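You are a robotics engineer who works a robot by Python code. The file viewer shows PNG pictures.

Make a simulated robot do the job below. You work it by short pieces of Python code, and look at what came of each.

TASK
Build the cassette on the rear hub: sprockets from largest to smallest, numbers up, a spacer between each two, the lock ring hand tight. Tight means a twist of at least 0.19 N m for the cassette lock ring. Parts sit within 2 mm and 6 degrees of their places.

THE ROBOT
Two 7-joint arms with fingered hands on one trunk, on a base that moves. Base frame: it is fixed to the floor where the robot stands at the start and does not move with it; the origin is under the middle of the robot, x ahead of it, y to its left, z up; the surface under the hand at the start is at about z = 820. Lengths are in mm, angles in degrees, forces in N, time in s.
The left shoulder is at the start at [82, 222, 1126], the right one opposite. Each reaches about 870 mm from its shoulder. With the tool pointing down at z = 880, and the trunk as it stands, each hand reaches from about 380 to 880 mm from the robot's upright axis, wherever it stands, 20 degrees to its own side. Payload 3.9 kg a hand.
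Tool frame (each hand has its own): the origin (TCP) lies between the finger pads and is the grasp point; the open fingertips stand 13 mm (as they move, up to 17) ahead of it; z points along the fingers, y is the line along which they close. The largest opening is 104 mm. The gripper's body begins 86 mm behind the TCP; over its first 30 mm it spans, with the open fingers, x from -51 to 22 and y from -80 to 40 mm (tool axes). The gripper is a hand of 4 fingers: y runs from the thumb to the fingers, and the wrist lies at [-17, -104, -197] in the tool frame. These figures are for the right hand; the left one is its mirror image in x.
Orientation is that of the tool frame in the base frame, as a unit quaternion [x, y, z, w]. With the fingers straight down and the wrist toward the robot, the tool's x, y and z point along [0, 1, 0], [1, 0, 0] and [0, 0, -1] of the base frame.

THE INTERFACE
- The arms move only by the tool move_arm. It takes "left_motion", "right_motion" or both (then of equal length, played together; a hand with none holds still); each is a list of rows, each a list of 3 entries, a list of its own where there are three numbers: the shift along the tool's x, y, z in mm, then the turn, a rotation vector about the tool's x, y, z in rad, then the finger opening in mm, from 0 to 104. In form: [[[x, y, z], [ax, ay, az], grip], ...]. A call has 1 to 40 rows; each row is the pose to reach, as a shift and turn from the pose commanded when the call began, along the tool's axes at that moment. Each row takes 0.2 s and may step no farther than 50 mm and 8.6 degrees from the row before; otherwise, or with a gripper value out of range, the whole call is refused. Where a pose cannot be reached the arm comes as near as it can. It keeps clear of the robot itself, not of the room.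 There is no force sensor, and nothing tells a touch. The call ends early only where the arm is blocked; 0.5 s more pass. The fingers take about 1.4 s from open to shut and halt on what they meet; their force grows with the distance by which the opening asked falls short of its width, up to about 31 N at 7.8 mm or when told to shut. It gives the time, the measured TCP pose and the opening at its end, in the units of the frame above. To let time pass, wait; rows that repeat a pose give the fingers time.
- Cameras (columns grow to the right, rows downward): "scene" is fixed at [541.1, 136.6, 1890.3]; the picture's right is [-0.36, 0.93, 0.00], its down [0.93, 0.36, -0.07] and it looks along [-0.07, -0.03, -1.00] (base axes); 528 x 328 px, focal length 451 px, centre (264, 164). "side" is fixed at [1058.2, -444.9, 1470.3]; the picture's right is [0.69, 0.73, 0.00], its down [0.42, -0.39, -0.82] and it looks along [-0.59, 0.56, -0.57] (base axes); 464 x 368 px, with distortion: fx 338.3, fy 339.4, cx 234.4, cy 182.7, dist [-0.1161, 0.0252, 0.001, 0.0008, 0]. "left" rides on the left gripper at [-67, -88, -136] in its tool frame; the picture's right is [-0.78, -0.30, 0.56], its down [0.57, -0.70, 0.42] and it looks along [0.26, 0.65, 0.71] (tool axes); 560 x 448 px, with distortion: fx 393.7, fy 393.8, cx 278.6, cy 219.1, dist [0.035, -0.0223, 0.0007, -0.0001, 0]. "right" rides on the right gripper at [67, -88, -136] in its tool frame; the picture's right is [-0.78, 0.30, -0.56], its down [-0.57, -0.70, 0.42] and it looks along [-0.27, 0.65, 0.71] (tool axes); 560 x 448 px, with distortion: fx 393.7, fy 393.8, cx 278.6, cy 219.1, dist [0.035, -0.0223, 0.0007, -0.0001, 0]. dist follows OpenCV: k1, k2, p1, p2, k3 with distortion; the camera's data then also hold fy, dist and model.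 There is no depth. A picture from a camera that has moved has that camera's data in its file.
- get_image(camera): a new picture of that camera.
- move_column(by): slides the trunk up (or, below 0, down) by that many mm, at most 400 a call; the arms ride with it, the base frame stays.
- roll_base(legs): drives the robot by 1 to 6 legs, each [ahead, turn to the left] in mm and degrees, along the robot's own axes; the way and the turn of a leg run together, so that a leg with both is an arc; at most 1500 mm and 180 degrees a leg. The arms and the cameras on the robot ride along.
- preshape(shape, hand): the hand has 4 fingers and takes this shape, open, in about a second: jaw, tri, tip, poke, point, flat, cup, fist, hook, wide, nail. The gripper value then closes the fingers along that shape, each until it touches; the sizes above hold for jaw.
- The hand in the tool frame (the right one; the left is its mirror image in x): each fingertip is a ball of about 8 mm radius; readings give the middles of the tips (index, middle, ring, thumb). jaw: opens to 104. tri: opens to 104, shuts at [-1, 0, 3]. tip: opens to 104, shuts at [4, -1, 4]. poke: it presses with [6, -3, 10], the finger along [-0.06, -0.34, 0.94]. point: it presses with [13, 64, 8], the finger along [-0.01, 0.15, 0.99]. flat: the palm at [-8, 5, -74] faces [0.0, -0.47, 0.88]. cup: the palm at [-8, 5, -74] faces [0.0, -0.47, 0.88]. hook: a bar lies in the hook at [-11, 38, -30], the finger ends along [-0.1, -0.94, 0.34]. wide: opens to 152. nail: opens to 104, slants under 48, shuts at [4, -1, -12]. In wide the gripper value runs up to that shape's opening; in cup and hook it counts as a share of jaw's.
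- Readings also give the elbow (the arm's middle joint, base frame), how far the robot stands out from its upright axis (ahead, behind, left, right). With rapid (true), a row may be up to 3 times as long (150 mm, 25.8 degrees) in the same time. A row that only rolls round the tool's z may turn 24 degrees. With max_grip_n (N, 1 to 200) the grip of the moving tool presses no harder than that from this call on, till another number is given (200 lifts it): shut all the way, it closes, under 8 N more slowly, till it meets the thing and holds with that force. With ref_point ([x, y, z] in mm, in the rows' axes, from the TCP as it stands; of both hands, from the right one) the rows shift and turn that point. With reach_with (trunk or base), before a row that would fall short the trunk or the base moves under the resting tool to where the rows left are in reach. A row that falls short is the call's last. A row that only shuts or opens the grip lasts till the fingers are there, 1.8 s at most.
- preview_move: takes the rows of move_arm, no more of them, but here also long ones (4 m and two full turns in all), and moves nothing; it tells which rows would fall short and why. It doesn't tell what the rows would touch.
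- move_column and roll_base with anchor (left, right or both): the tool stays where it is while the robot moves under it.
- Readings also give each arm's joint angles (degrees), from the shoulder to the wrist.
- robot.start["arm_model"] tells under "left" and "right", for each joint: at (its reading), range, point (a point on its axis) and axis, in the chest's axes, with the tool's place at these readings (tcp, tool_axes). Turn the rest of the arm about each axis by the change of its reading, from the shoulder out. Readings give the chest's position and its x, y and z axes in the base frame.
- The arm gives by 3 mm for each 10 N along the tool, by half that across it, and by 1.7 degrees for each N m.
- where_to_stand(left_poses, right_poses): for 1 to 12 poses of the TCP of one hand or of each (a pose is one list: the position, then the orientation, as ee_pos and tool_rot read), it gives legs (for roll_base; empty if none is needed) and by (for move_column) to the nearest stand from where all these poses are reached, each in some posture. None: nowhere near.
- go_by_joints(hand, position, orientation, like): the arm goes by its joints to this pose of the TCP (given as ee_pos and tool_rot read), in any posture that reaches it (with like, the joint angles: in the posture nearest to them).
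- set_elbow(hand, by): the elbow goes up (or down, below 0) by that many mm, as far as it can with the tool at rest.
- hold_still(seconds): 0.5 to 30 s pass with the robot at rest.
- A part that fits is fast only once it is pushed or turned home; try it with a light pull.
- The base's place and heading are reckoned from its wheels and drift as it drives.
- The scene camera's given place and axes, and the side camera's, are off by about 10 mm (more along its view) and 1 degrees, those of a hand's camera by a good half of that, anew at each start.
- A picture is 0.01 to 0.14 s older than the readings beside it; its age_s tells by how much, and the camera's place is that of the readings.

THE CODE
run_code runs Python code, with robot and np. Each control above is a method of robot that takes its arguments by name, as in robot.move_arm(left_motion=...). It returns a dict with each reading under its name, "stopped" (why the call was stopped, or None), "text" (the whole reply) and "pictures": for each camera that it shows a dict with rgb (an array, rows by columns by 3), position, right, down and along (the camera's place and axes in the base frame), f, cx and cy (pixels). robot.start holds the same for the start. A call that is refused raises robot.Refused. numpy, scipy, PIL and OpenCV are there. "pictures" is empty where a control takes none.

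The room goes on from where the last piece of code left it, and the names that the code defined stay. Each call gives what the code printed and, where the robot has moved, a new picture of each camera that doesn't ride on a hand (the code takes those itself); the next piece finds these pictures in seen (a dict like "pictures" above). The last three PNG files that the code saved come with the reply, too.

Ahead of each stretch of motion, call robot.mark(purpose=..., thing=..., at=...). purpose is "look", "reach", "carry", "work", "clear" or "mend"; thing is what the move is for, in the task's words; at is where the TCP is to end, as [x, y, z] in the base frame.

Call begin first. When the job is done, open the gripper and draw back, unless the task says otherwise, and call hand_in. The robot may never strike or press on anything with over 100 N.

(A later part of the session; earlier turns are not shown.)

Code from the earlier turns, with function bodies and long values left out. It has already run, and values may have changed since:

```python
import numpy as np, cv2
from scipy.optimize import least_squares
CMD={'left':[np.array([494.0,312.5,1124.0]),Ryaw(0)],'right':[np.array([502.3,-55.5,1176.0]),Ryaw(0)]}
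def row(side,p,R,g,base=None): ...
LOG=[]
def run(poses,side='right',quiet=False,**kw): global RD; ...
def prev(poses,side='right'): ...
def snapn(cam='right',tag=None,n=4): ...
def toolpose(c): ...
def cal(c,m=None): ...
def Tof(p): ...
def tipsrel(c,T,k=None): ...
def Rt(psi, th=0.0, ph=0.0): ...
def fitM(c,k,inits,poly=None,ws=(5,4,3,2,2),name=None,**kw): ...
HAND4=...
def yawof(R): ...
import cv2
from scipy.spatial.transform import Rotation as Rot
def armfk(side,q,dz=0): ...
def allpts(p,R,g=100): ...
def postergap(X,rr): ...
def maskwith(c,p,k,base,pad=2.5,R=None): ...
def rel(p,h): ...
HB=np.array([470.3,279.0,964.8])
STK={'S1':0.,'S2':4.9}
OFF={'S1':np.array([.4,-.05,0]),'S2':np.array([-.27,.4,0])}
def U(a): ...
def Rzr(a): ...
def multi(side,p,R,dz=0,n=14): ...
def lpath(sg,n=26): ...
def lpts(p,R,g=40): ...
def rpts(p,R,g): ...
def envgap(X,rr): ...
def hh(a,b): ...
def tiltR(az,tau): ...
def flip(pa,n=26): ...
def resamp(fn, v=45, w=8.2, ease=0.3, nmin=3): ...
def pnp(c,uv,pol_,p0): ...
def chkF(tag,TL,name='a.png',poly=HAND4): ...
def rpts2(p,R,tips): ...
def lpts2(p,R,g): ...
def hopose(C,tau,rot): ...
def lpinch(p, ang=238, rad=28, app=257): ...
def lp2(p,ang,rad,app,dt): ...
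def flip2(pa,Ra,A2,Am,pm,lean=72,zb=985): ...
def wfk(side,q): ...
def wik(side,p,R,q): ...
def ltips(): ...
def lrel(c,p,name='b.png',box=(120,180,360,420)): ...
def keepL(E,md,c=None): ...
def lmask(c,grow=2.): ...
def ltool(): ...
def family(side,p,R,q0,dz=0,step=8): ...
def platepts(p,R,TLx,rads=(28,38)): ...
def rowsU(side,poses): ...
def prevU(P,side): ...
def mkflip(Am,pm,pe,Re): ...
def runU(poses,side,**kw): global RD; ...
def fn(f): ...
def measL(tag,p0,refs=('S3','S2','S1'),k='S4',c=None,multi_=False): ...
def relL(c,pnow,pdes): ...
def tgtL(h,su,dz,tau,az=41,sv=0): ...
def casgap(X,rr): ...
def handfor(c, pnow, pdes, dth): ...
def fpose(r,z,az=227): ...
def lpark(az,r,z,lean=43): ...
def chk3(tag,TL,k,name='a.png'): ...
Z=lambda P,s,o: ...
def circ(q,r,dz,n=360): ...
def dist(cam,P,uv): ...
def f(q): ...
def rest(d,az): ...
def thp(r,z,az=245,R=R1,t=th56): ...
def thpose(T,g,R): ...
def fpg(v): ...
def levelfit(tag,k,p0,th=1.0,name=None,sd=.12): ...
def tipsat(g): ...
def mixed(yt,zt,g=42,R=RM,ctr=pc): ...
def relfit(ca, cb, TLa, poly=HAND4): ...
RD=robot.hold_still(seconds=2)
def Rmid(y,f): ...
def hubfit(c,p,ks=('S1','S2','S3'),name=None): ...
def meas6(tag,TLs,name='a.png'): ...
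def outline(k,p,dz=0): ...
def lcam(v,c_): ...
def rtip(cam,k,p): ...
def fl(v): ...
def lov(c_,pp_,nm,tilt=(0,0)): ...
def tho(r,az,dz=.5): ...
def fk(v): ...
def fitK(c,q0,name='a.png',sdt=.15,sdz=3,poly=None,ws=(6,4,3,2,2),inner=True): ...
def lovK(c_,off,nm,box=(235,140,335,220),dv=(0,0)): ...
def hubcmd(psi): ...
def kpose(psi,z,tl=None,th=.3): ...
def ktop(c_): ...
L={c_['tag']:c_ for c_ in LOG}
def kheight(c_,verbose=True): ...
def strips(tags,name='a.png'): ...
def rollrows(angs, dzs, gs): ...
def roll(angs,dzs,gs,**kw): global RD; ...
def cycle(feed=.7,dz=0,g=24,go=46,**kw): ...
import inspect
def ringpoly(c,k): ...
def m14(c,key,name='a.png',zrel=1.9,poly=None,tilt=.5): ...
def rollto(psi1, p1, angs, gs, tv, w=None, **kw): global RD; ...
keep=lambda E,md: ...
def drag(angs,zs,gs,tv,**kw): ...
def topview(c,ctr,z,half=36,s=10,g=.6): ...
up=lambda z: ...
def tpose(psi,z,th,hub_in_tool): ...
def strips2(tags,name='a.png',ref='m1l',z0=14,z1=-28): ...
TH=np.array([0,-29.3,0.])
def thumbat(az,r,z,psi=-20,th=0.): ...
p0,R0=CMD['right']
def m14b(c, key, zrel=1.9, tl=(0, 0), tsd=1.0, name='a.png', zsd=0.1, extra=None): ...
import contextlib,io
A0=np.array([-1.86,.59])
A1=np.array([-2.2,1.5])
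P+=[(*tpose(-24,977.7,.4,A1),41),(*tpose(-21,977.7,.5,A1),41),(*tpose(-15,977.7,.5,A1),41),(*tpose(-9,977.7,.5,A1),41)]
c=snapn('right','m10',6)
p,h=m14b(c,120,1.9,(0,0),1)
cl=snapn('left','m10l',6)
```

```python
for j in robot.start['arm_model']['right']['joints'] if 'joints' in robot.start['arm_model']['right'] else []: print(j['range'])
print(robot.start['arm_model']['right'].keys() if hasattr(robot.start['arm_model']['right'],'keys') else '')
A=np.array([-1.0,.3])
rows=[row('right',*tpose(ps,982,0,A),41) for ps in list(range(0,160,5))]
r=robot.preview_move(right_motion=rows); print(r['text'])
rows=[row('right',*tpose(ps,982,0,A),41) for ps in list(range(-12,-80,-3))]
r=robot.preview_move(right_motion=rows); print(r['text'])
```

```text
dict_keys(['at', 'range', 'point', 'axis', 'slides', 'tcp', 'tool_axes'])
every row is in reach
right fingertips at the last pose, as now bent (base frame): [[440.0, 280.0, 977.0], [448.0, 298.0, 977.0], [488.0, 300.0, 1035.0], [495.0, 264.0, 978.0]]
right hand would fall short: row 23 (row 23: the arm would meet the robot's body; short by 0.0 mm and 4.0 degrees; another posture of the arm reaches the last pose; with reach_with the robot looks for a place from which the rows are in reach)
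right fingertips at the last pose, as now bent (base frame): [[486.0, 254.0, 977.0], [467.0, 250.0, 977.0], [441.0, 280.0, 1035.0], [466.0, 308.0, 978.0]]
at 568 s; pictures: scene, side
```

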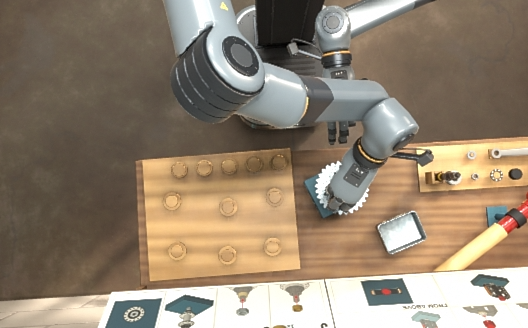

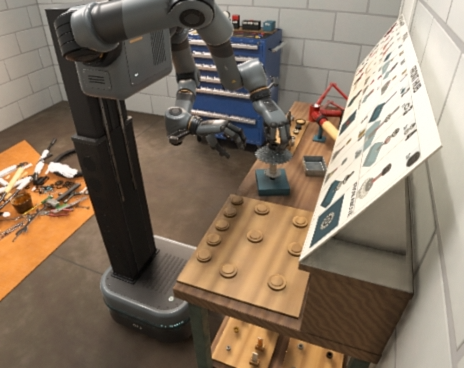

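```python
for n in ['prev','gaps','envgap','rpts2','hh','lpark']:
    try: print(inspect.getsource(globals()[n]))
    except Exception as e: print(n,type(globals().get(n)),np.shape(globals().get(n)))
print(robot.start['arm_model']['right']['range'],robot.start['arm_model']['right']['slides'])
print({k:v for k,v in r.items() if k not in ('pictures','text')})
rows=[row('right',*tpose(ps,982,0,A),41) for ps in list(range(0,240,6))]
r=robot.preview_move(right_motion=rows); print(r['text'])
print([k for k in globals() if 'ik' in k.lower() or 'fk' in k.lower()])
```

```text
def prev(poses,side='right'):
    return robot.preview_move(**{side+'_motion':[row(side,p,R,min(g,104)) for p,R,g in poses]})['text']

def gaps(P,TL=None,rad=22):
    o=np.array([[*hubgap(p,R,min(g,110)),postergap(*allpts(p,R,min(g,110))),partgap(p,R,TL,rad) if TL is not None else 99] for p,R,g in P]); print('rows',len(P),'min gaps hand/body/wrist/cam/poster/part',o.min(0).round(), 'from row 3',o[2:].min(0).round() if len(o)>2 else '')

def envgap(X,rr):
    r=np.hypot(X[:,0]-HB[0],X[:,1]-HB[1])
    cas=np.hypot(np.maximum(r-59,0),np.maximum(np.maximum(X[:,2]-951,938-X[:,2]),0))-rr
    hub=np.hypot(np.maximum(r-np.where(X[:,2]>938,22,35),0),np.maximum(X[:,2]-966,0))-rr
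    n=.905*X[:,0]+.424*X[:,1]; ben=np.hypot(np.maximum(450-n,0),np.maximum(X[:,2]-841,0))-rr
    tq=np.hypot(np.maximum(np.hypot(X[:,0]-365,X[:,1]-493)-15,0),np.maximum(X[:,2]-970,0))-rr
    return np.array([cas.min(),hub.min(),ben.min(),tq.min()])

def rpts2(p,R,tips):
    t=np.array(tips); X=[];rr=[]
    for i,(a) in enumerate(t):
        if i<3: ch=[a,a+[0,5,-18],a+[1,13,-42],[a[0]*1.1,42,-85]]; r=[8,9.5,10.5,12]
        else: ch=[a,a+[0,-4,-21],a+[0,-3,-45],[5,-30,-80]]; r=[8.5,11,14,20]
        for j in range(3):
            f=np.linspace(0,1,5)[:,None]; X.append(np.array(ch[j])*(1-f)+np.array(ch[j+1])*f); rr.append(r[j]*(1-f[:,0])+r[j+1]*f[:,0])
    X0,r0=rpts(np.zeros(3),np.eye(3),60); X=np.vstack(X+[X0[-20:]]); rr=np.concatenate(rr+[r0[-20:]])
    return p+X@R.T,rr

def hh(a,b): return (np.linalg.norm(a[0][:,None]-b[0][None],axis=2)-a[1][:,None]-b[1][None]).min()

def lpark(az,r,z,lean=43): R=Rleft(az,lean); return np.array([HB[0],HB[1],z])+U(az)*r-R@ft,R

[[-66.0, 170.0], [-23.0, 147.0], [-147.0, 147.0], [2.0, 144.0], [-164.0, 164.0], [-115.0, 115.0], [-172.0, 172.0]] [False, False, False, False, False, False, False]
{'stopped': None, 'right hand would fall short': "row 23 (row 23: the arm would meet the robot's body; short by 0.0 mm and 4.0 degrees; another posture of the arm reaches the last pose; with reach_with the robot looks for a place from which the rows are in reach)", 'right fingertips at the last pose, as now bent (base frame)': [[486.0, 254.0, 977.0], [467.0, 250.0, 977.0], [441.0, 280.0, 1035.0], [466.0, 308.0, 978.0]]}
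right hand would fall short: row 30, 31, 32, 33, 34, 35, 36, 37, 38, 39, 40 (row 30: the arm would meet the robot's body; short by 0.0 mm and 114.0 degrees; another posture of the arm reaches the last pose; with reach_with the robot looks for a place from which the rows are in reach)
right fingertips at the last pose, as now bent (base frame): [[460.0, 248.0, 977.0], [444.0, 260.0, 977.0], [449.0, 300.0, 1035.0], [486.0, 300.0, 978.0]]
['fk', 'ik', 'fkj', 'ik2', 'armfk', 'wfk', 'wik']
at 568 s; pictures: scene, side
```

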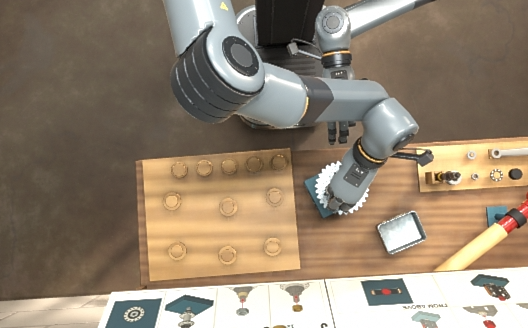

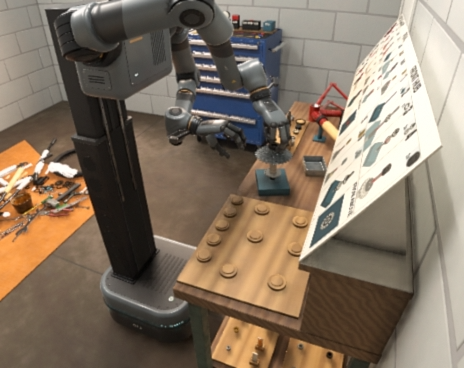

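```python
for t in ('m10','m8','m4','m9','m5','m3'): print(t,L[t]['rd']['right_joint angles'],L[t]['rd']['right_elbow'],round(yawof(L[t]['cmd']['right'][1])))
print(RD['left_elbow'],RD['left_joint angles'],RD['chest position'],{k:v for k,v in RD.items() if 'chest' in k})
print(sorted({(round(yawof(c_['cmd']['right'][1])),tuple(np.round(c_['rd']['right_joint angles']).astype(int)),tuple(np.round(c_['cmd']['right'][0],-1).astype(int))) for c_ in LOG if 'cmd' in c_ and (yawof(c_['cmd']['right'][1])<-26 or yawof(c_['cmd']['right'][1])>108)})[:40])
```

```text
m10 [109.7, 17.1, -116.5, 105.1, 74.1, -73.0, 148.3] [434.6, 20.7, 1393.9] -9
m8 [108.3, 15.2, -115.2, 102.4, 76.7, -77.0, 151.6] [436.6, 26.3, 1391.4] -15
m4 [108.8, 14.0, -113.8, 99.0, 84.3, -78.9, 154.8] [430.7, 31.2, 1392.4] -24
m9 [107.2, 13.2, -114.0, 94.2, 81.7, -77.5, 148.6] [431.3, 33.0, 1378.8] -20
m5 [106.7, 39.3, -131.4, 105.2, 10.2, -3.3, 99.5] [483.3, -86.2, 1406.7] 90
m3 [104.0, 38.2, -130.0, 97.5, 4.2, 11.9, 91.5] [486.8, -86.3, 1391.7] 106
[-82.2, 360.0, 1045.7] [-6.2, 35.8, -70.7, 113.8, -77.5, -73.1, 99.7] [37.8, 6.8, 1297.0] {'chest position': [37.8, 6.8, 1297.0], 'chest axes': [[0.9001, 0.4357, 0.0], [-0.4357, 0.9001, 0.0003], [0.0001, -0.0003, 1.0]]}
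[(-36, (np.int64(116), np.int64(22), np.int64(-97), np.int64(77), np.int64(-87), np.int64(102), np.int64(-47)), (np.int64(470), np.int64(280), np.int64(970))), (-34, (np.int64(86), np.int64(12), np.int64(-97), np.int64(87), np.int64(71), np.int64(-102), np.int64(154)), (np.int64(470), np.int64(280), np.int64(970))), (-34, (np.int64(87), np.int64(11), np.int64(-98), np.int64(87), np.int64(71), np.int64(-104), np.int64(154)), (np.int64(470), np.int64(280), np.int64(970))), (-34, (np.int64(87), np.int64(12), np.int64(-97), np.int64(88), np.int64(70), np.int64(-104), np.int64(154)), (np.int64(470), np.int64(280), np.int64(970))), (-33, (np.int64(62), np.int64(66), np.int64(-62), np.int64(78), np.int64(-128), np.int64(82), np.int64(-94)), (np.int64(780), np.int64(-30), np.int64(850))), (-33, (np.int64(62), np.int64(67), np.int64(-62), np.int64(81), np.int64(-129), np.int64(83), np.int64(-91)), (np.int64(760), np.int64(-20), np.int64(850))), (-33, (np.int64(64), np.int64(67), np.int64(-61), np.int64(79), np.int64(-128), np.int64(84), np.int64(-94)), (np.int64(780), np.int64(-30), np.int64(870))), (-33, (np.int64(86), np.int64(13), np.int64(-98), np.int64(88), np.int64(70), np.int64(-101), np.int64(154)), (np.int64(470), np.int64(280), np.int64(960))), (-28, (np.int64(70), np.int64(42), np.int64(-105), np.int64(83), np.int64(46), np.int64(-71), np.int64(131)), (np.int64(700), np.int64(90), np.int64(860))), (-27, (np.int64(68), np.int64(38), np.int64(-104), np.int64(76), np.int64(47), np.int64(-68), np.int64(128)), (np.int64(720), np.int64(100), np.int64(840))), (-27, (np.int64(69), np.int64(38), np.int64(-104), np.int64(76), np.int64(47), np.int64(-68), np.int64(128)), (np.int64(720), np.int64(100), np.int64(840))), (-27, (np.int64(71), np.int64(42), np.int64(-105), np.int64(82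), np.int64(48), np.int64(-71), np.int64(130)), (np.int64(710), np.int64(90), np.int64(860))), (112, (np.int64(71), np.int64(53), np.int64(-119), np.int64(83), np.int64(7), np.int64(29), np.int64(52)), (np.int64(540), np.int64(140), np.int64(850))), (112, (np.int64(71), np.int64(55), np.int64(-119), np.int64(84), np.int64(7), np.int64(30), np.int64(52)), (np.int64(550), np.int64(130), np.int64(850))), (112, (np.int64(105), np.int64(40), np.int64(-128), np.int64(89), np.int64(-4), np.int64(26), np.int64(95)), (np.int64(500), np.int64(280), np.int64(1020))), (112, (np.int64(105), np.int64(40), np.int64(-128), np.int64(89), np.int64(-4), np.int64(26), np.int64(96)), (np.int64(500), np.int64(280), np.int64(1020))), (113, (np.int64(79), np.int64(48), np.int64(-128), np.int64(83), np.int64(4), np.int64(24), np.int64(62)), (np.int64(540), np.int64(150), np.int64(840))), (113, (np.int64(80), np.int64(48), np.int64(-128), np.int64(84), np.int64(4), np.int64(24), np.int64(62)), (np.int64(540), np.int64(150), np.int64(840))), (113, (np.int64(80), np.int64(48), np.int64(-128), np.int64(85), np.int64(4), np.int64(24), np.int64(62)), (np.int64(540), np.int64(150), np.int64(850))), (116, (np.int64(80), np.int64(46), np.int64(-128), np.int64(82), np.int64(4), np.int64(27), np.int64(60)), (np.int64(540), np.int64(150), np.int64(840))), (116, (np.int64(80), np.int64(47), np.int64(-128), np.int64(81), np.int64(5), np.int64(28), np.int64(59)), (np.int64(540), np.int64(150), np.int64(840))), (116, (np.int64(80), np.int64(47), np.int64(-128), np.int64(82), np.int64(4), np.int64(26), np.int64(60)), (np.int64(540), np.int64(150), np.int64(840))), (116, (np.int64(80), np.int64(47), np.int64(-128), np.int64(82), np.int64(4), np.int64(27), np.int64(60)), (np.int64(540), np.int64(150), np.int64(840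))), (116, (np.int64(80), np.int64(47), np.int64(-128), np.int64(83), np.int64(4), np.int64(26), np.int64(61)), (np.int64(540), np.int64(150), np.int64(840))), (116, (np.int64(80), np.int64(48), np.int64(-128), np.int64(83), np.int64(3), np.int64(27), np.int64(60)), (np.int64(540), np.int64(150), np.int64(850))), (117, (np.int64(109), np.int64(60), np.int64(-98), np.int64(96), np.int64(133), np.int64(-65), np.int64(-44)), (np.int64(580), np.int64(160), np.int64(990))), (118, (np.int64(81), np.int64(44), np.int64(-128), np.int64(82), np.int64(5), np.int64(27), np.int64(61)), (np.int64(530), np.int64(180), np.int64(850))), (118, (np.int64(81), np.int64(46), np.int64(-128), np.int64(82), np.int64(4), np.int64(28), np.int64(60)), (np.int64(530), np.int64(160), np.int64(850))), (118, (np.int64(84), np.int64(44), np.int64(-135), np.int64(84), np.int64(15), np.int64(27), np.int64(52)), (np.int64(540), np.int64(150), np.int64(840))), (118, (np.int64(85), np.int64(44), np.int64(-135), np.int64(84), np.int64(15), np.int64(27), np.int64(52)), (np.int64(540), np.int64(150), np.int64(850))), (118, (np.int64(86), np.int64(42), np.int64(-135), np.int64(80), np.int64(4), np.int64(29), np.int64(67)), (np.int64(540), np.int64(150), np.int64(850))), (118, (np.int64(86), np.int64(45), np.int64(-136), np.int64(85), np.int64(15), np.int64(27), np.int64(53)), (np.int64(540), np.int64(150), np.int64(860))), (118, (np.int64(87), np.int64(48), np.int64(-135), np.int64(87), np.int64(10), np.int64(28), np.int64(56)), (np.int64(540), np.int64(140), np.int64(870))), (118, (np.int64(97), np.int64(54), np.int64(-100), np.int64(92), np.int64(128), np.int64(-56), np.int64(-49)), (np.int64(590), np.int64(160), np.int64(870))), (119, (np.int64(94), np.int64(49), np.int64(-101), np.int64(90), np.int64(126),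 np.int64(-52), np.int64(-49)), (np.int64(580), np.int64(180), np.int64(830))), (119, (np.int64(94), np.int64(50), np.int64(-101), np.int64(90), np.int64(126), np.int64(-52), np.int64(-49)), (np.int64(580), np.int64(180), np.int64(830))), (119, (np.int64(94), np.int64(51), np.int64(-99), np.int64(90), np.int64(130), np.int64(-53), np.int64(-51)), (np.int64(580), np.int64(190), np.int64(850))), (119, (np.int64(95), np.int64(49), np.int64(-102), np.int64(90), np.int64(126), np.int64(-53), np.int64(-48)), (np.int64(580), np.int64(180), np.int64(840))), (119, (np.int64(95), np.int64(50), np.int64(-101), np.int64(90), np.int64(127), np.int64(-53), np.int64(-49)), (np.int64(580), np.int64(180), np.int64(840))), (119, (np.int64(102), np.int64(58), np.int64(-98), np.int64(94), np.int64(130), np.int64(-62), np.int64(-49)), (np.int64(590), np.int64(160), np.int64(920)))]
at 568 s; pictures: none, as the robot has not moved
```

```python
q=np.array(RD['right_joint angles'],float); lim=np.array(robot.start['arm_model']['right']['range'])
ql=np.array(RD['left_joint angles'],float); _,_,lp,_=armfk('left',ql) if False else (None,None,None,None)
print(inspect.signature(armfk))
tl_,Rl_,lpts=wfk('left',ql); lch=np.vstack([lpts,tl_]); 
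seg=lambda ch: np.vstack([ch[i]+np.linspace(0,1,12)[:,None]*(ch[i+1]-ch[i]) for i in range(len(ch)-1)])
LS=seg(lch); print(lch.round())
for ps in range(-15,-80,-5):
    p,R=tpose(ps,978,0,A); q0=q.copy()
    def f(x):
        pp,RR,_=wfk('right',x); return np.r_[pp-p,np.degrees(Rot.from_matrix(RR@R.T).as_rotvec())*5,(x-q0)*.01,np.maximum(np.abs(x[6])-156,0)*.05]
    q=least_squares(f,np.clip(q,lim[:,0]+1.1,lim[:,1]-1.1),bounds=(lim[:,0]+1,lim[:,1]-1)).x; pp,RR,pts=wfk('right',q); RS=seg(np.vstack([pts,pp]))
    print(ps,q.round(),'err %.1f'%np.linalg.norm(pp-p),'elbow',pts[3].round(),'wrist',pts[5].round(),'to left arm %.0f'%np.linalg.norm(RS[:,None]-LS[None],axis=2).min(),'poster %.0f'%postergap(*allpts(p,R,41)))
```

```text
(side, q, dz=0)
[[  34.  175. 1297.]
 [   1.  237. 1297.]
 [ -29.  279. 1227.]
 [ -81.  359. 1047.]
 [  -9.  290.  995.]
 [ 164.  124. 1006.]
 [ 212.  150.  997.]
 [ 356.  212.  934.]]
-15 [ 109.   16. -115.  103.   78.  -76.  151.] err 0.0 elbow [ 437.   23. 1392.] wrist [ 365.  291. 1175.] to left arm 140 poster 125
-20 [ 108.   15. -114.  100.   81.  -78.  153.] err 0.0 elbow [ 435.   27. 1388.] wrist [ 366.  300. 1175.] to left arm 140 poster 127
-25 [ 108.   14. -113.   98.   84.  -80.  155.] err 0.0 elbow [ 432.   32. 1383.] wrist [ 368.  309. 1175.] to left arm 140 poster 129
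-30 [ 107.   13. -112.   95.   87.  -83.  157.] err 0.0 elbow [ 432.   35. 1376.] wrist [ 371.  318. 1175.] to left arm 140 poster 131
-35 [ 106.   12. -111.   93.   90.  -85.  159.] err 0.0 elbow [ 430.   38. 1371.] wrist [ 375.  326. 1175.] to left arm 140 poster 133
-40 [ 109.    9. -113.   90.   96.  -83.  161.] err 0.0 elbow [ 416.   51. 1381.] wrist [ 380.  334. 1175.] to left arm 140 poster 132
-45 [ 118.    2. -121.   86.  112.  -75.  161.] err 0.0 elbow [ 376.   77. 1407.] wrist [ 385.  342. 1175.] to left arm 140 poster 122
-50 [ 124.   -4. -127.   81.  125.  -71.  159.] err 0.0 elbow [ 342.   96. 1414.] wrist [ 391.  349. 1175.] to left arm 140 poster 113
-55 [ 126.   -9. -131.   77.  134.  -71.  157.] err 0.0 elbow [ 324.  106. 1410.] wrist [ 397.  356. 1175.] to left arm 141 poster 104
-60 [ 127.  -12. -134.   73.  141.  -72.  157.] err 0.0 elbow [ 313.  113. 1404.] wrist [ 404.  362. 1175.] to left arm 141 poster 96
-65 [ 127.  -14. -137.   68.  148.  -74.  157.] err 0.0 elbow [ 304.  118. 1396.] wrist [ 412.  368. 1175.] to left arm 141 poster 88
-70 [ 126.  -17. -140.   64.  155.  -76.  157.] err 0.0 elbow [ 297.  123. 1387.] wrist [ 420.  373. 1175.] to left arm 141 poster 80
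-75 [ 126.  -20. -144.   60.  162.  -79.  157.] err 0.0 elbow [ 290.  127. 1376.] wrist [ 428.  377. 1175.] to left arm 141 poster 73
at 568 s; pictures: none, as the robot has not moved
```

```python
A=np.array([-1.0,0.])
P=[(*tpose(-10,981.5,.6,(A1+A)/2),41)]+[(*tpose(ps,983,th,A),41) for ps,th in ((-15,.8),(-22,1),(-30,1.2),(-38,1.4),(-46,1.6),(-53,1.8),(-59,1.9),(-63,1.9),(-64,1.9))]
print(prev(P))
run(P)
c=snapn('right','m11',6); L['m11']=c
p,h=m14b(c,110,1.3,(2.3,.8),.7)
tipsrel(c,Tof(p)); p2,h2,k=m14(c,110,None,1.3,tilt=2)
cl=snapn('left','m11l',6); L['m11l']=cl
strips2(['m1l','m4l','m10l','m11l'],'c.png',z1=-16)
```

```text
every row is in reach
right fingertips at the last pose, as now bent (base frame): [[492.0, 258.0, 979.0], [474.0, 249.0, 979.0], [441.0, 274.0, 1036.0], [459.0, 305.0, 978.0]]
t 570.3 stop None pos [471.1, 279.9, 982.2] d [-0.  -0.4 -0.8] yaw -64.1 drot [-0.03  0.2  -0.13] grip 41.5
   tips [[8.7, 29.0, 4.3], [-11.1, 29.2, 4.4], [-30.5, -6.6, -54.6], [0.1, -29.3, 2.9]] q [103.4, 3.8, -108.8, 74.0, 106.6, -94.8, 172.5] elbow [408.9, 67.1, 1348.8] chest [37.9, 8.3, 1302.1]
hub [[470.28, 278.97], [469.92, 279.06], [470.38, 278.85]]
score 25 S6 [470.12 280.27 966.59   1.5   -0.32 109.1 ] 15 med 0.30 [0.07 0.15 0.1  0.26 0.45 0.19]
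rel [-0.08  1.31  1.29] tilt 1.5 az 258 along u -1.27 v 0.34 dkey 239.70
   tip r 31.4 ang -155.1 h 11.5 
   tip r 31.7 ang 168.3 h 11.8 
   tip r 29.7 ang 79.6 h 69.2 
   tip r 28.5 ang 4.6 h 10.0 
   in tool [-0.81 -1.41 14.36] axis [-1.12  3.02] tool [471.31 279.78 980.98]
lock [470.01 276.55 971.63  -0.09  -0.05] 59 med 0.37 [0.06 0.24 0.31 0.14 0.14]
score 54 S1 [ 469.97  277.9   939.38   -0.11    0.04 -130.39] 28 med 0.10 [0.05 0.16 0.22 0.11 0.14 0.09]
score 49 S2 [ 470.36  278.07  945.01   -0.07   -0.02 -130.85] 15 med 0.13 [0.08 0.18 0.25 0.13 0.14 0.12]
score 49 S3 [ 470.21  278.64  950.36   -0.04    0.03 -130.25] 15 med 0.13 [0.08 0.23 0.3  0.13 0.14 0.15]
hub [[470.37, 277.85, 963.58], [470.09, 278.47, 964.31], [470.41, 278.44, 964.66]]
score 24 S6 [470.01 279.62 965.39   0.72  -1.33 109.13] 17 med 0.29 [0.08 0.32 0.29 0.33 0.68 0.22]
ring rel [-0.27 -1.7   7.44]
rel [-0.28  1.37  1.21] tilt 1.5 az 208 along u -0.40 v 1.34 dkey 239.73
m1l top 8.88 [ -8.46 -13.41] [251.8  79.1 973.4]
m4l top 8.79 [ -8.54 -13.54] [251.8  79.  973.1]
m10l top 8.77 [ -8.46 -13.52] [251.8  78.6 973.1]
m11l top 8.86 [ -8.44 -13.44] [251.4  78.9 972.9]
at 570 s; pictures: scene, side, a.png, c.png
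```

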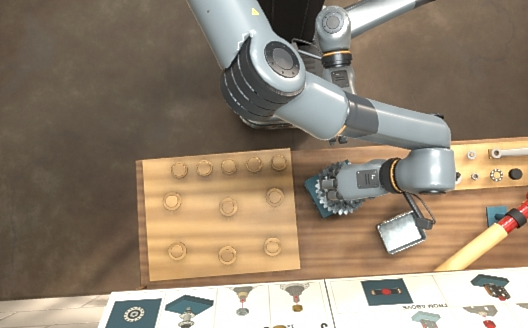

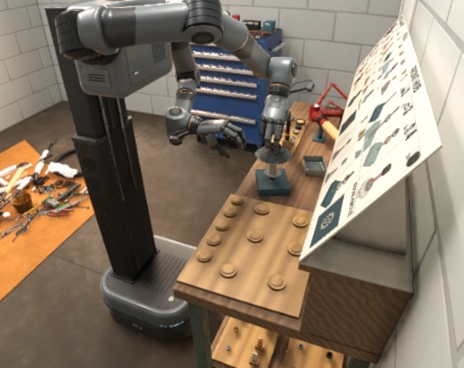

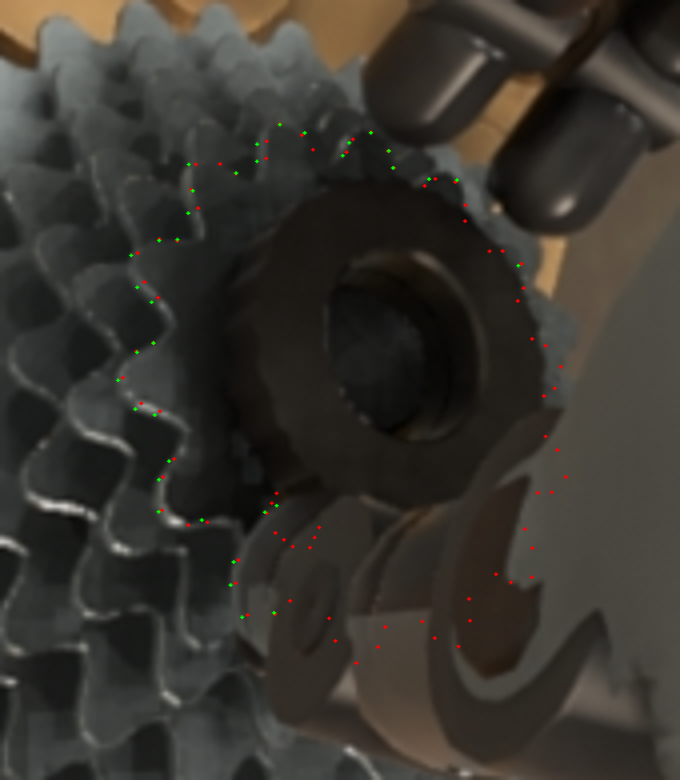

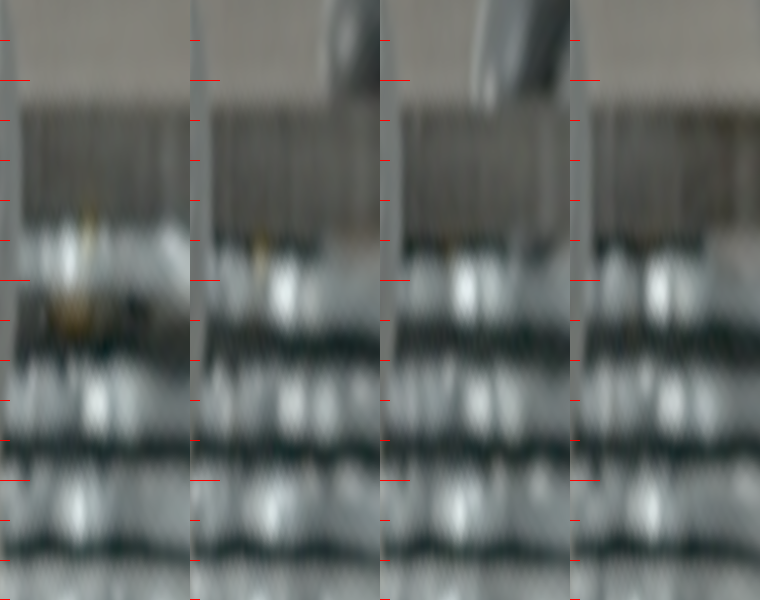

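```python
P=[(*tpose(-64,z,1.9,A),41) for z in (980,977.8,977.5,977.5)]+[(*tpose(ps,977.4,1.9,A),41) for ps in (-62,-57,-50,-43,-39)]
run(P)
c=snapn('right','m12',6); L['m12']=c
p,h=m14b(c,132,1.9,(0,0),.7)
tipsrel(c,Tof(p))
cl=snapn('left','m12l',6); L['m12l']=cl
lov(cl,[0,0,1.9],'b.png'); strips2(['m1l','m4l','m11l','m12l'],'c.png',z1=-16)
```

```text
t 572.6 stop None pos [470.2, 280.3, 977.0] d [-0.3 -0.  -0.4] yaw -38.7 drot [-0.22  0.17  0.33] grip 41.3
   tips [[8.7, 29.0, 4.3], [-10.9, 27.6, 4.1], [-30.5, -6.6, -54.6], [0.1, -29.3, 2.9]] q [107.3, 8.2, -112.8, 89.1, 93.8, -85.2, 161.4] elbow [419.4, 54.7, 1375.1] chest [38.2, 8.8, 1302.3]
hub [[470.57, 278.49], [470.57, 278.64], [470.88, 278.33]]
score 22 S6 [470.41 279.83 967.18   0.76   0.9  135.96] 17 med 0.26 [0.09 0.11 0.1  0.24 0.32 0.21]
rel [-0.26  1.34  1.88] tilt 1.2 az 320 along u -1.07 v -0.85 dkey 266.56
   tip r 31.1 ang -157.5 h 7.2 
   tip r 30.1 ang 165.1 h 7.4 
   tip r 31.1 ang 78.4 h 64.3 
   tip r 28.6 ang 4.1 h 5.5 
   in tool [-0.45 -1.02  9.94] axis [-0.29  3.09] tool [471.26 279.79 977.14]
m1l top 8.88 [ -8.46 -13.41] [251.8  79.1 973.4]
m4l top 8.79 [ -8.54 -13.54] [251.8  79.  973.1]
m11l top 8.86 [ -8.44 -13.44] [251.4  78.9 972.9]
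m12l top 8.74 [ -8.54 -13.54] [251.5  78.9 973.1]
at 573 s; pictures: scene, side, a.png, b.png, c.png
```

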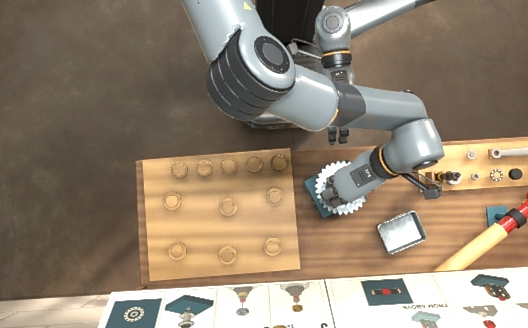

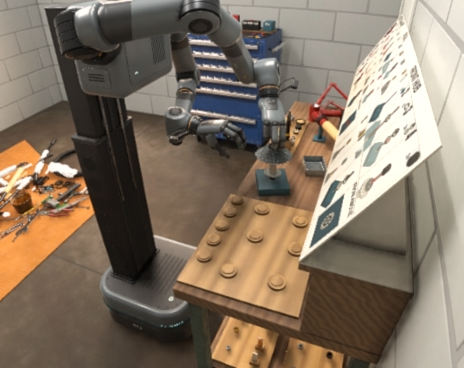

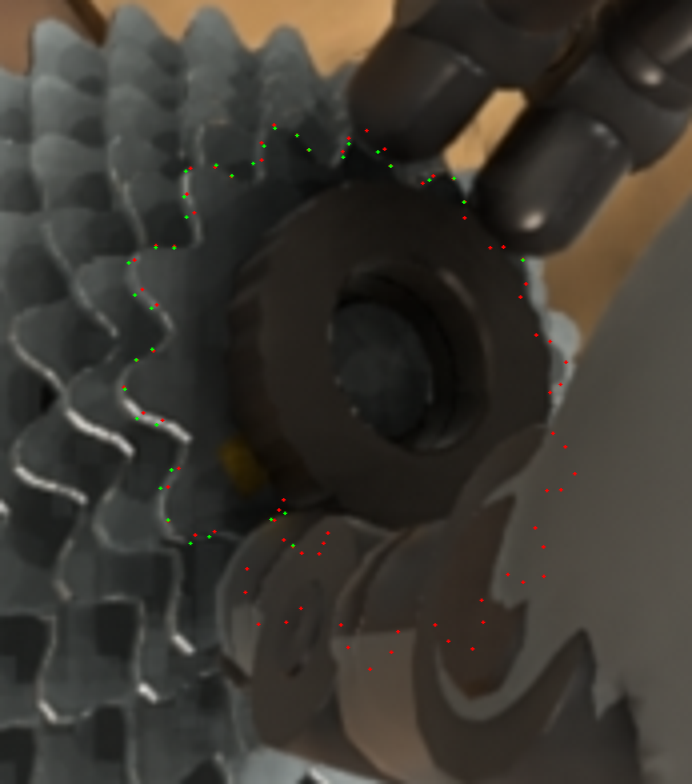

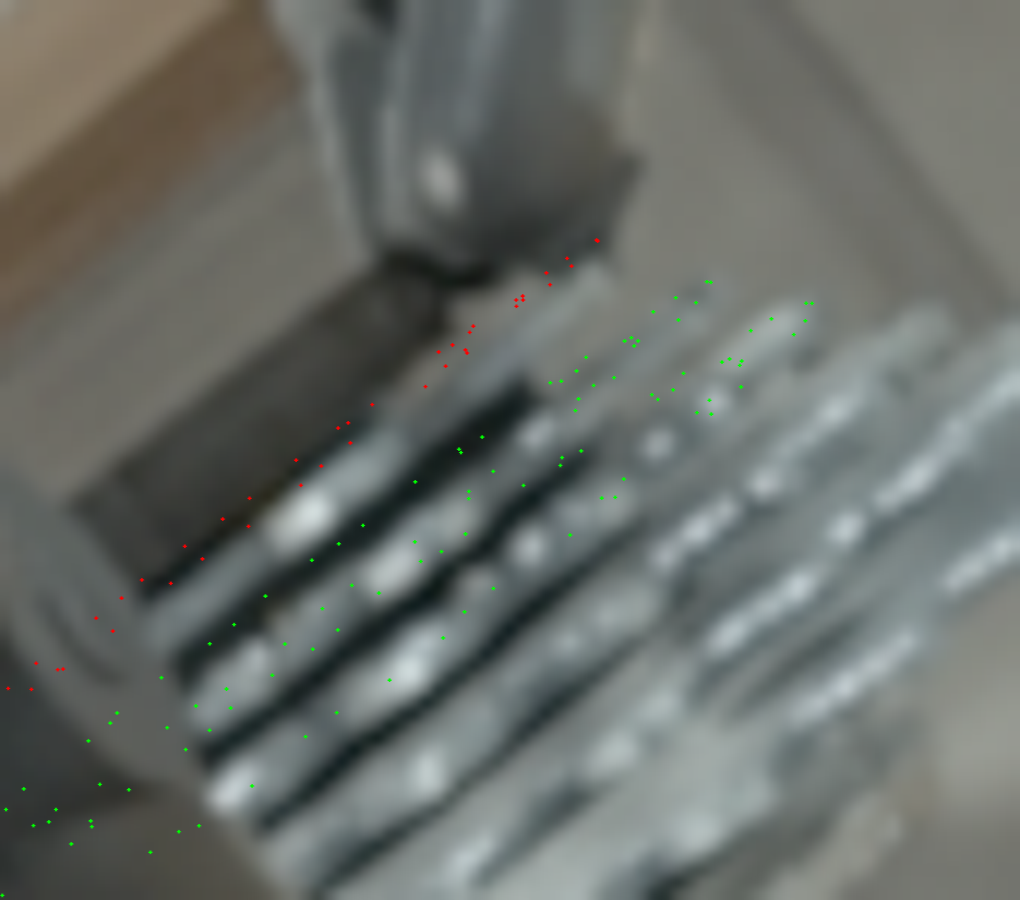

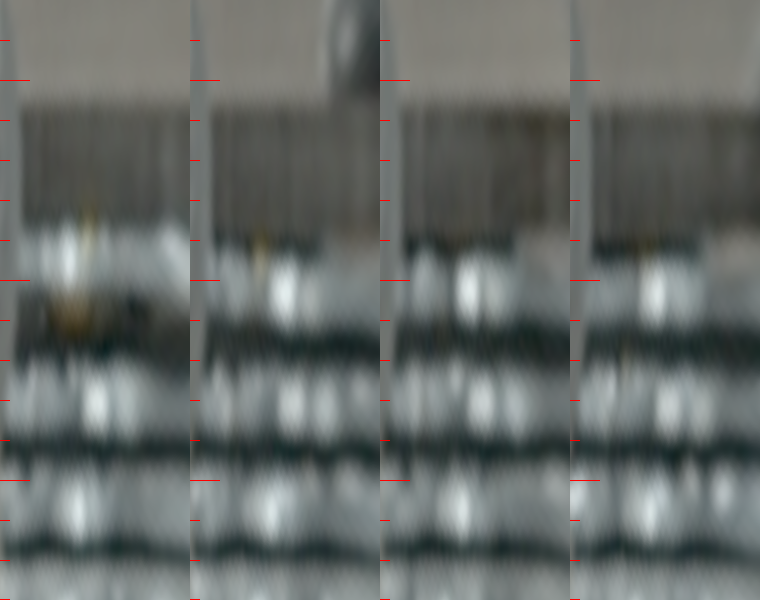

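```python
P=[(*tpose(-40,982,2.4,A),41)]+[(*tpose(ps,z,th,A),41) for ps,z,th in ((-46,983.5,3),(-54,983.5,3.6),(-61,983.5,4),(-65,982.5,4),(-65,980,4),(-65,978.2,4),(-65,977.9,4))]
run(P)
c=snapn('right','m13',6); L['m13']=c
p,h=m14b(c,110,2.3,(0,0),1.,zsd=.3)
tipsrel(c,Tof(p))
cl=snapn('left','m13l',6); L['m13l']=cl
lov(cl,[0,0,1.9],'b.png'); strips2(['m1l','m9l','m12l','m13l'],'c.png',z1=-16)
```

```text
t 574.3 stop None pos [470.8, 280.4, 977.6] d [-0.1 -0.3 -0.3] yaw -64.9 drot [ 0.02 -0.05  0.07] grip 42.1
   tips [[8.7, 29.0, 4.3], [-11.2, 28.0, 3.1], [-30.5, -6.6, -54.6], [-0.7, -30.6, 2.8]] q [103.8, 1.6, -109.7, 71.2, 108.0, -96.5, 172.2] elbow [402.1, 74.4, 1342.7] chest [37.8, 7.9, 1296.0]
hub [[471.67, 279.91], [471.45, 279.95], [471.71, 279.77]]
score 22 S6 [471.51 281.93 967.54  -0.2    0.09 108.67] 12 med 0.27 [0.08 0.27 0.28 0.3  0.52 0.22]
rel [-0.09  2.05  2.24] tilt 0.2 az 66 along u 1.84 v -0.90 dkey 239.27
   tip r 31.1 ang -156.6 h 8.0 
   tip r 30.6 ang 165.7 h 9.0 
   tip r 31.8 ang 78.6 h 64.3 
   tip r 29.9 ang 7.0 h 5.5 
   in tool [-0.43 -1.17 10.27] axis [0.22 3.79] tool [472.09 281.68 977.86]
m1l top 8.88 [ -8.46 -13.41] [251.8  79.1 973.4]
m9l top 8.82 [ -8.45 -13.49] [251.7  79.  973.1]
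m12l top 8.74 [ -8.54 -13.54] [251.5  78.9 973.1]
m13l top 8.75 [ -8.55 -13.5 ] [251.6  79.  973.1]
at 574 s; pictures: scene, side, a.png, b.png, c.png
```

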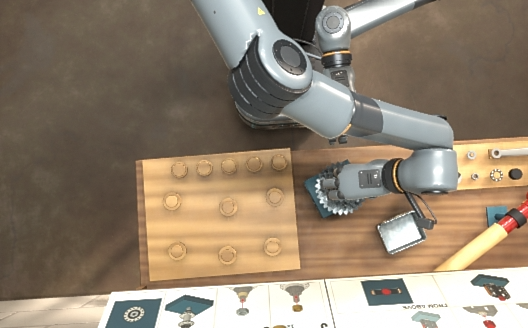

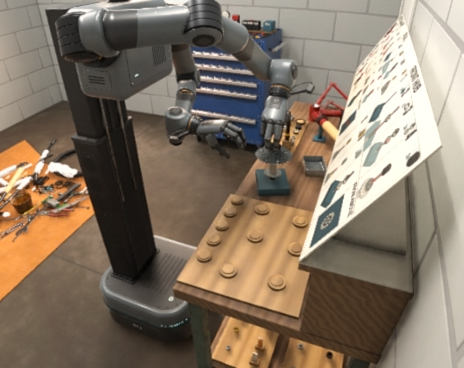

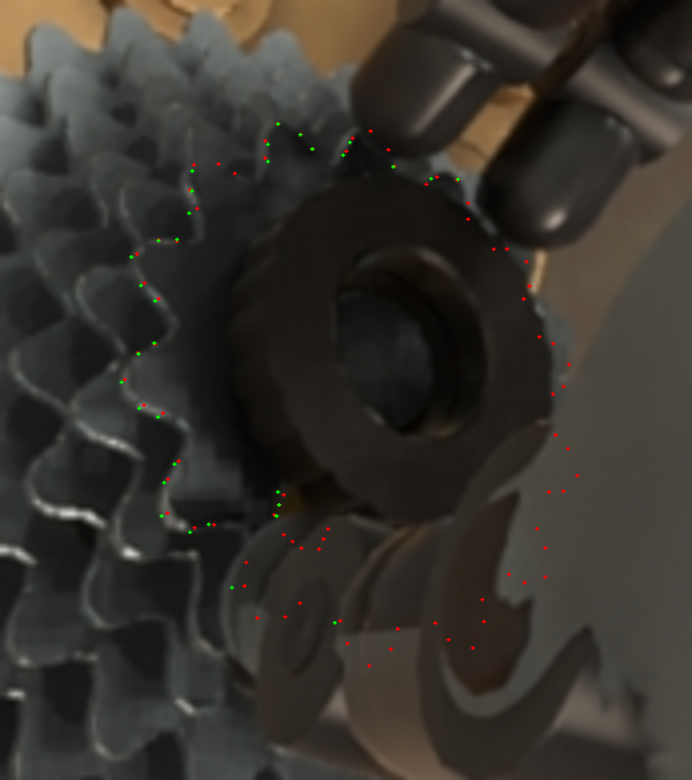

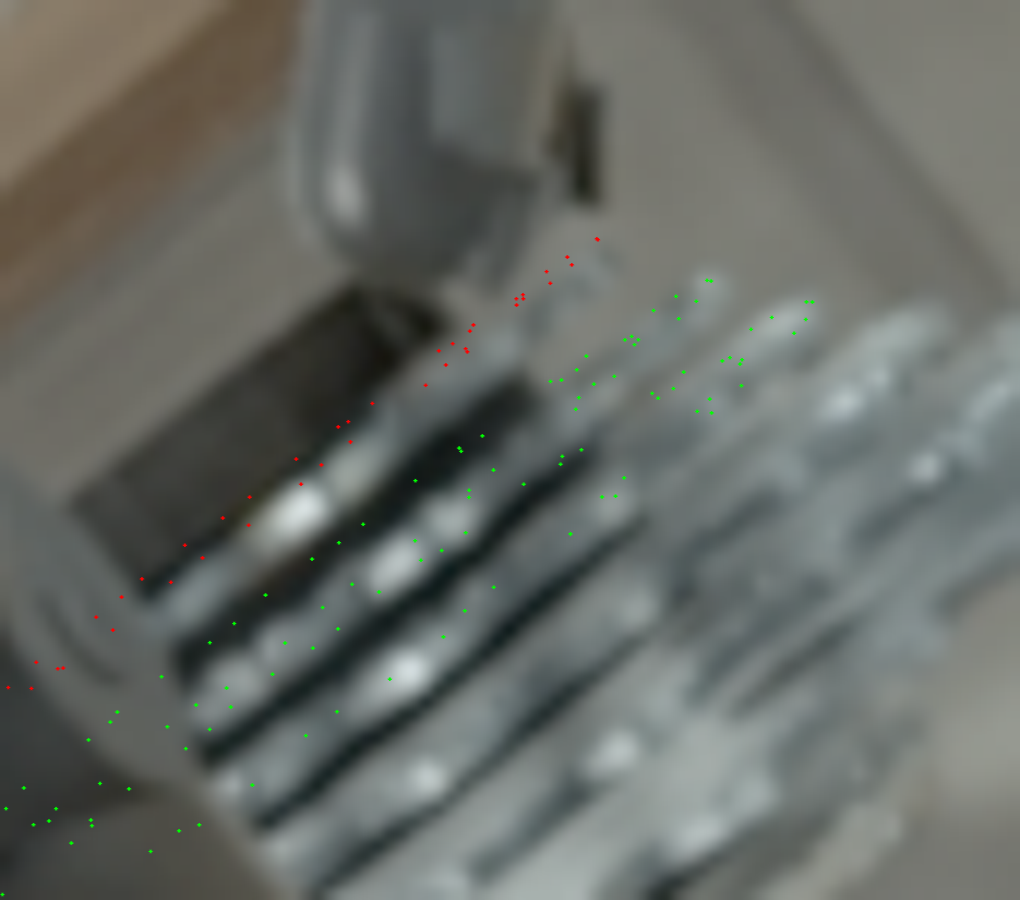

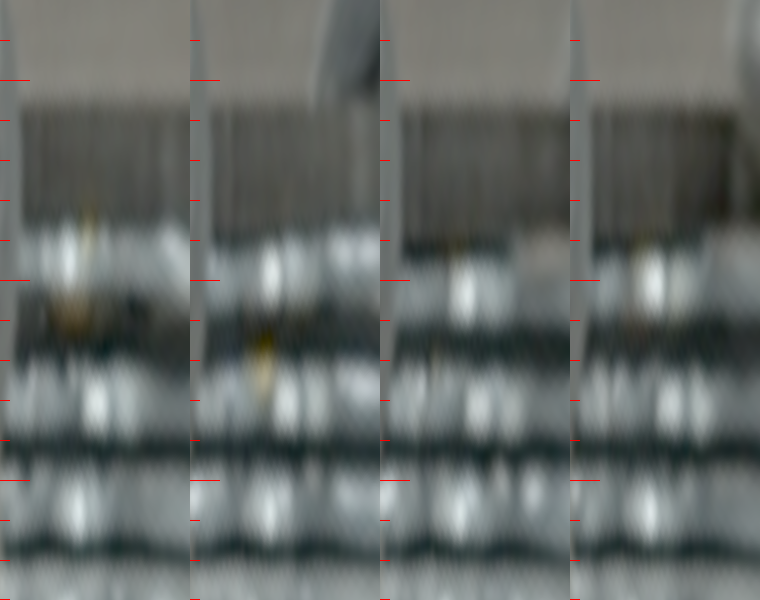

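```python
A=np.array([-1.0,-.3])
P=[(*tpose(-65,981,3.6,A),41),(*tpose(-65,981,3.4,A),37.5),(*tpose(-65,979,3.3,A),37.5),(*tpose(-65,977.4,3.3,A),37.5)]
run(P)
c=snapn('right','m14',6); L['m14']=c
p,h=m14b(c,110,2.0,(0,0),1.,zsd=.3)
tipsrel(c,Tof(p))
cl=snapn('left','m14l',8); L['m14l']=cl
lov(cl,[0,0,1.9],'b.png'); strips2(['m1l','m9l','m12l','m13l','m14l'],'c.png',z1=-16)
```

```text
t 575.3 stop None pos [470.9, 279.3, 976.8] d [-0.2 -1.  -0.6] yaw -64.9 drot [-0.11  0.01  0.07] grip 37.8
   tips [[9.5, 25.2, 4.4], [-10.6, 27.0, 3.7], [-30.5, -6.6, -54.6], [0.2, -27.2, 3.1]] q [103.8, 2.2, -109.6, 71.9, 107.8, -96.0, 172.4] elbow [404.7, 72.7, 1345.1] chest [37.6, 7.6, 1296.1]
hub [[471.76, 278.97], [471.63, 279.0], [471.99, 278.6]]
score 21 S6 [471.24 281.24 967.13  -2.67  -1.43 107.53] 14 med 0.13 [0.07 0.25 0.28 0.28 0.43 0.2 ]
rel [-0.55  2.38  1.83] tilt 3.0 az 118 along u 2.36 v 0.64 dkey 238.13
   tip r 29.2 ang -151.3 h 6.4 
   tip r 30.6 ang 169.4 h 7.1 
   tip r 29.9 ang 88.1 h 65.2 
   tip r 25.2 ang 4.9 h 7.3 
   in tool [-1.02 -2.07 10.59] axis [0.02 0.39] tool [472.74 280.35 977.83]
m1l top 8.88 [ -8.46 -13.41] [251.8  79.1 973.4]
m9l top 8.82 [ -8.45 -13.49] [251.7  79.  973.1]
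m12l top 8.74 [ -8.54 -13.54] [251.5  78.9 973.1]
m13l top 8.75 [ -8.55 -13.5 ] [251.6  79.  973.1]
m14l top 8.49 [ -8.65 -13.74] [251.4  78.6 973.2]
at 575 s; pictures: scene, side, a.png, b.png, c.png
```

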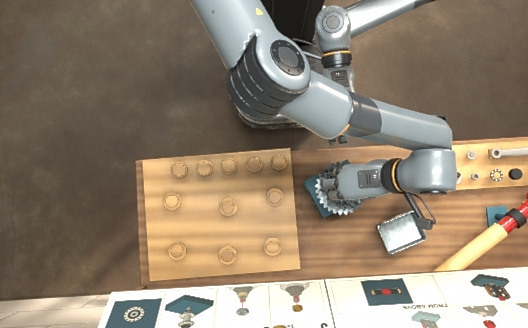

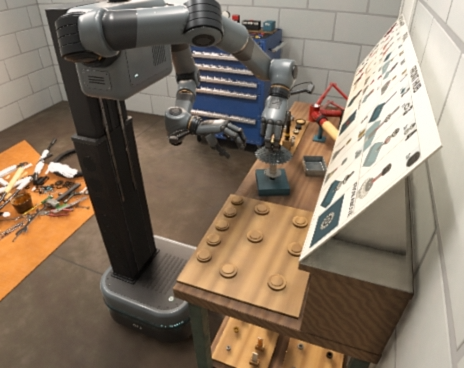

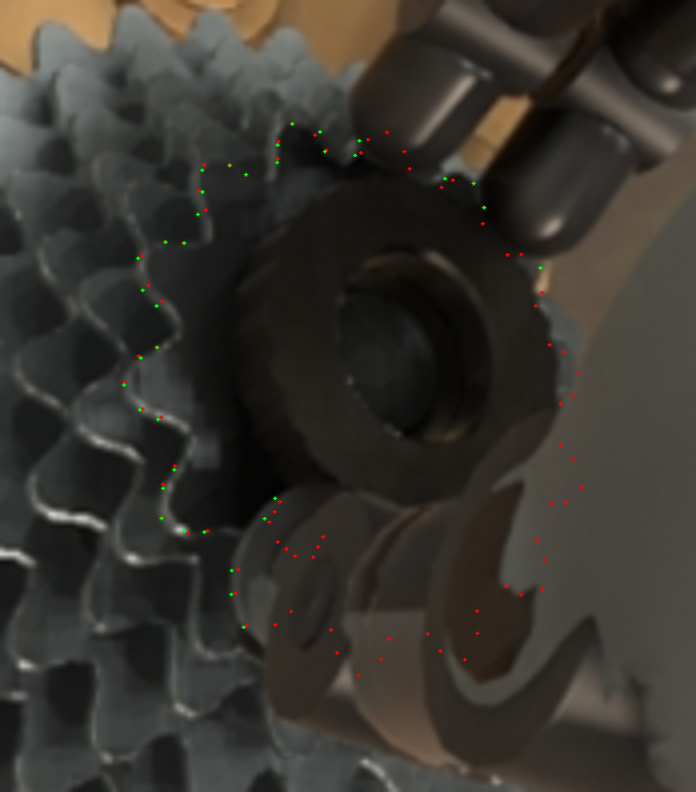

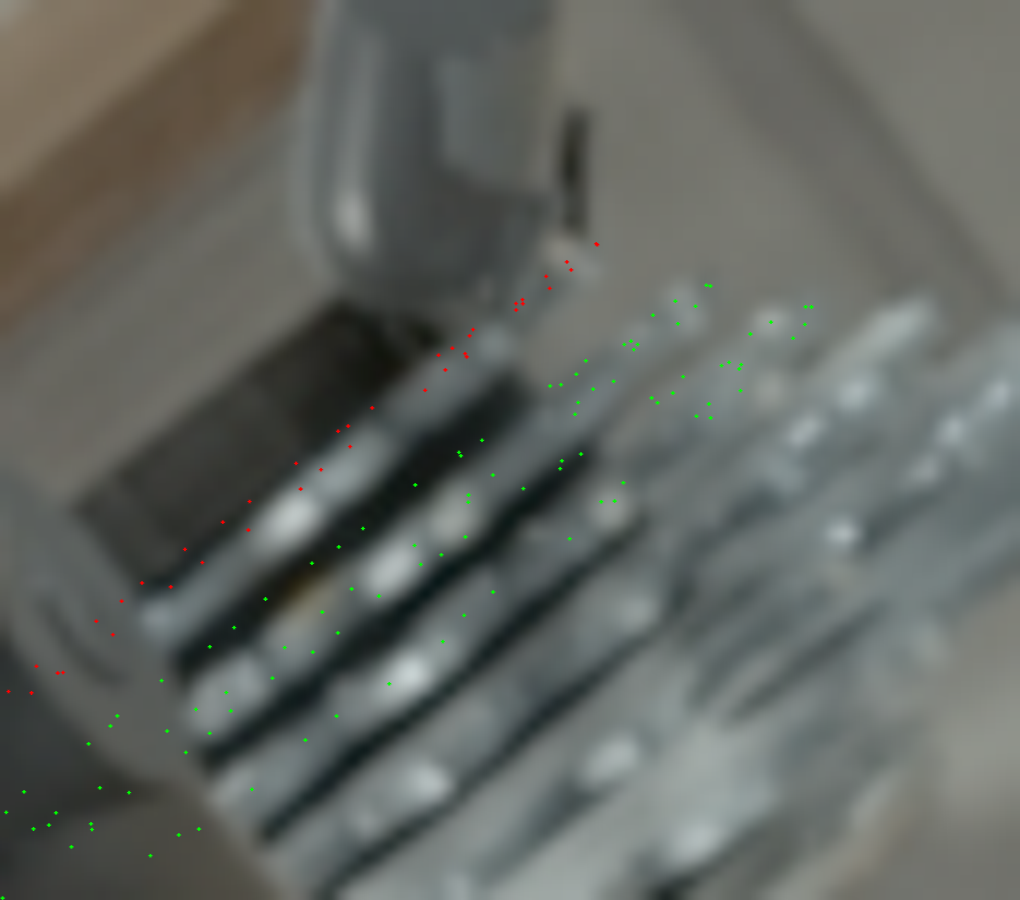

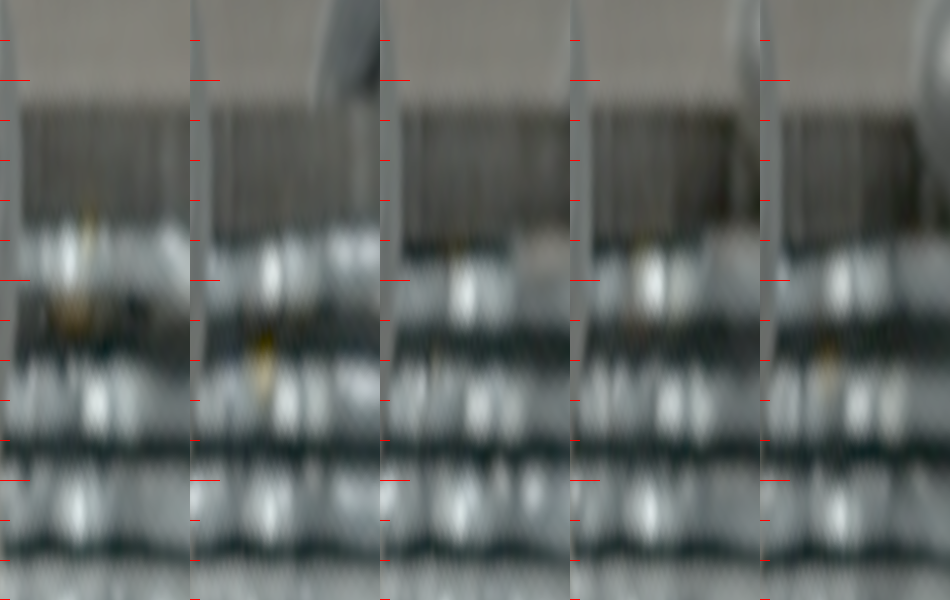

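```python
P=[(*tpose(ps,977.3,3.7,A),37.5) for ps in (-64,-61,-56,-50,-45,-43)]
run(P)
c=snapn('right','m15',6); L['m15']=c
p,h=m14b(c,128,2.0,(0,0),1.,zsd=.3)
tipsrel(c,Tof(p))
cl=snapn('left','m15l',8); L['m15l']=cl
lov(cl,[0,0,1.9],'b.png'); strips2(['m1l','m9l','m12l','m14l','m15l'],'c.png',z1=-16)
```

```text
t 577.0 stop None pos [470.4, 279.3, 976.4] d [-0.1 -1.1 -0.9] yaw -42.8 drot [-0.04 -0.03  0.18] grip 37.2
   tips [[9.5, 25.2, 4.4], [-10.8, 26.0, 4.3], [-30.5, -6.6, -54.6], [0.1, -27.3, 3.0]] q [107.8, 6.2, -112.9, 86.3, 96.9, -87.5, 163.4] elbow [409.5, 61.2, 1371.5] chest [37.7, 7.6, 1300.0]
hub [[470.62, 277.7], [470.44, 277.74], [470.89, 277.48]]
score 24 S6 [470.04 278.19 967.46  -0.78   0.32 138.44] 17 med 0.19 [0.08 0.24 0.26 0.23 0.4  0.16]
rel [-0.61  0.55  2.16] tilt 0.8 az 68 along u 0.27 v -0.77 dkey 269.04
   tip r 27.8 ang -157.9 h 7.8 
   tip r 27.9 ang 159.3 h 7.7 
   tip r 31.4 ang 70.7 h 64.2 
   tip r 27.0 ang -4.7 h 5.9 
   in tool [-1.62 -0.73 10.5 ] axis [0.87 3.44] tool [471.16 279.34 977.99]
m1l top 8.88 [ -8.46 -13.41] [251.8  79.1 973.4]
m9l top 8.82 [ -8.45 -13.49] [251.7  79.  973.1]
m12l top 8.74 [ -8.54 -13.54] [251.5  78.9 973.1]
m14l top 8.49 [ -8.65 -13.74] [251.4  78.6 973.2]
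m15l top 8.88 [ -8.41 -13.54] [251.5  79.1 973. ]
at 577 s; pictures: scene, side, a.png, b.png, c.png
```

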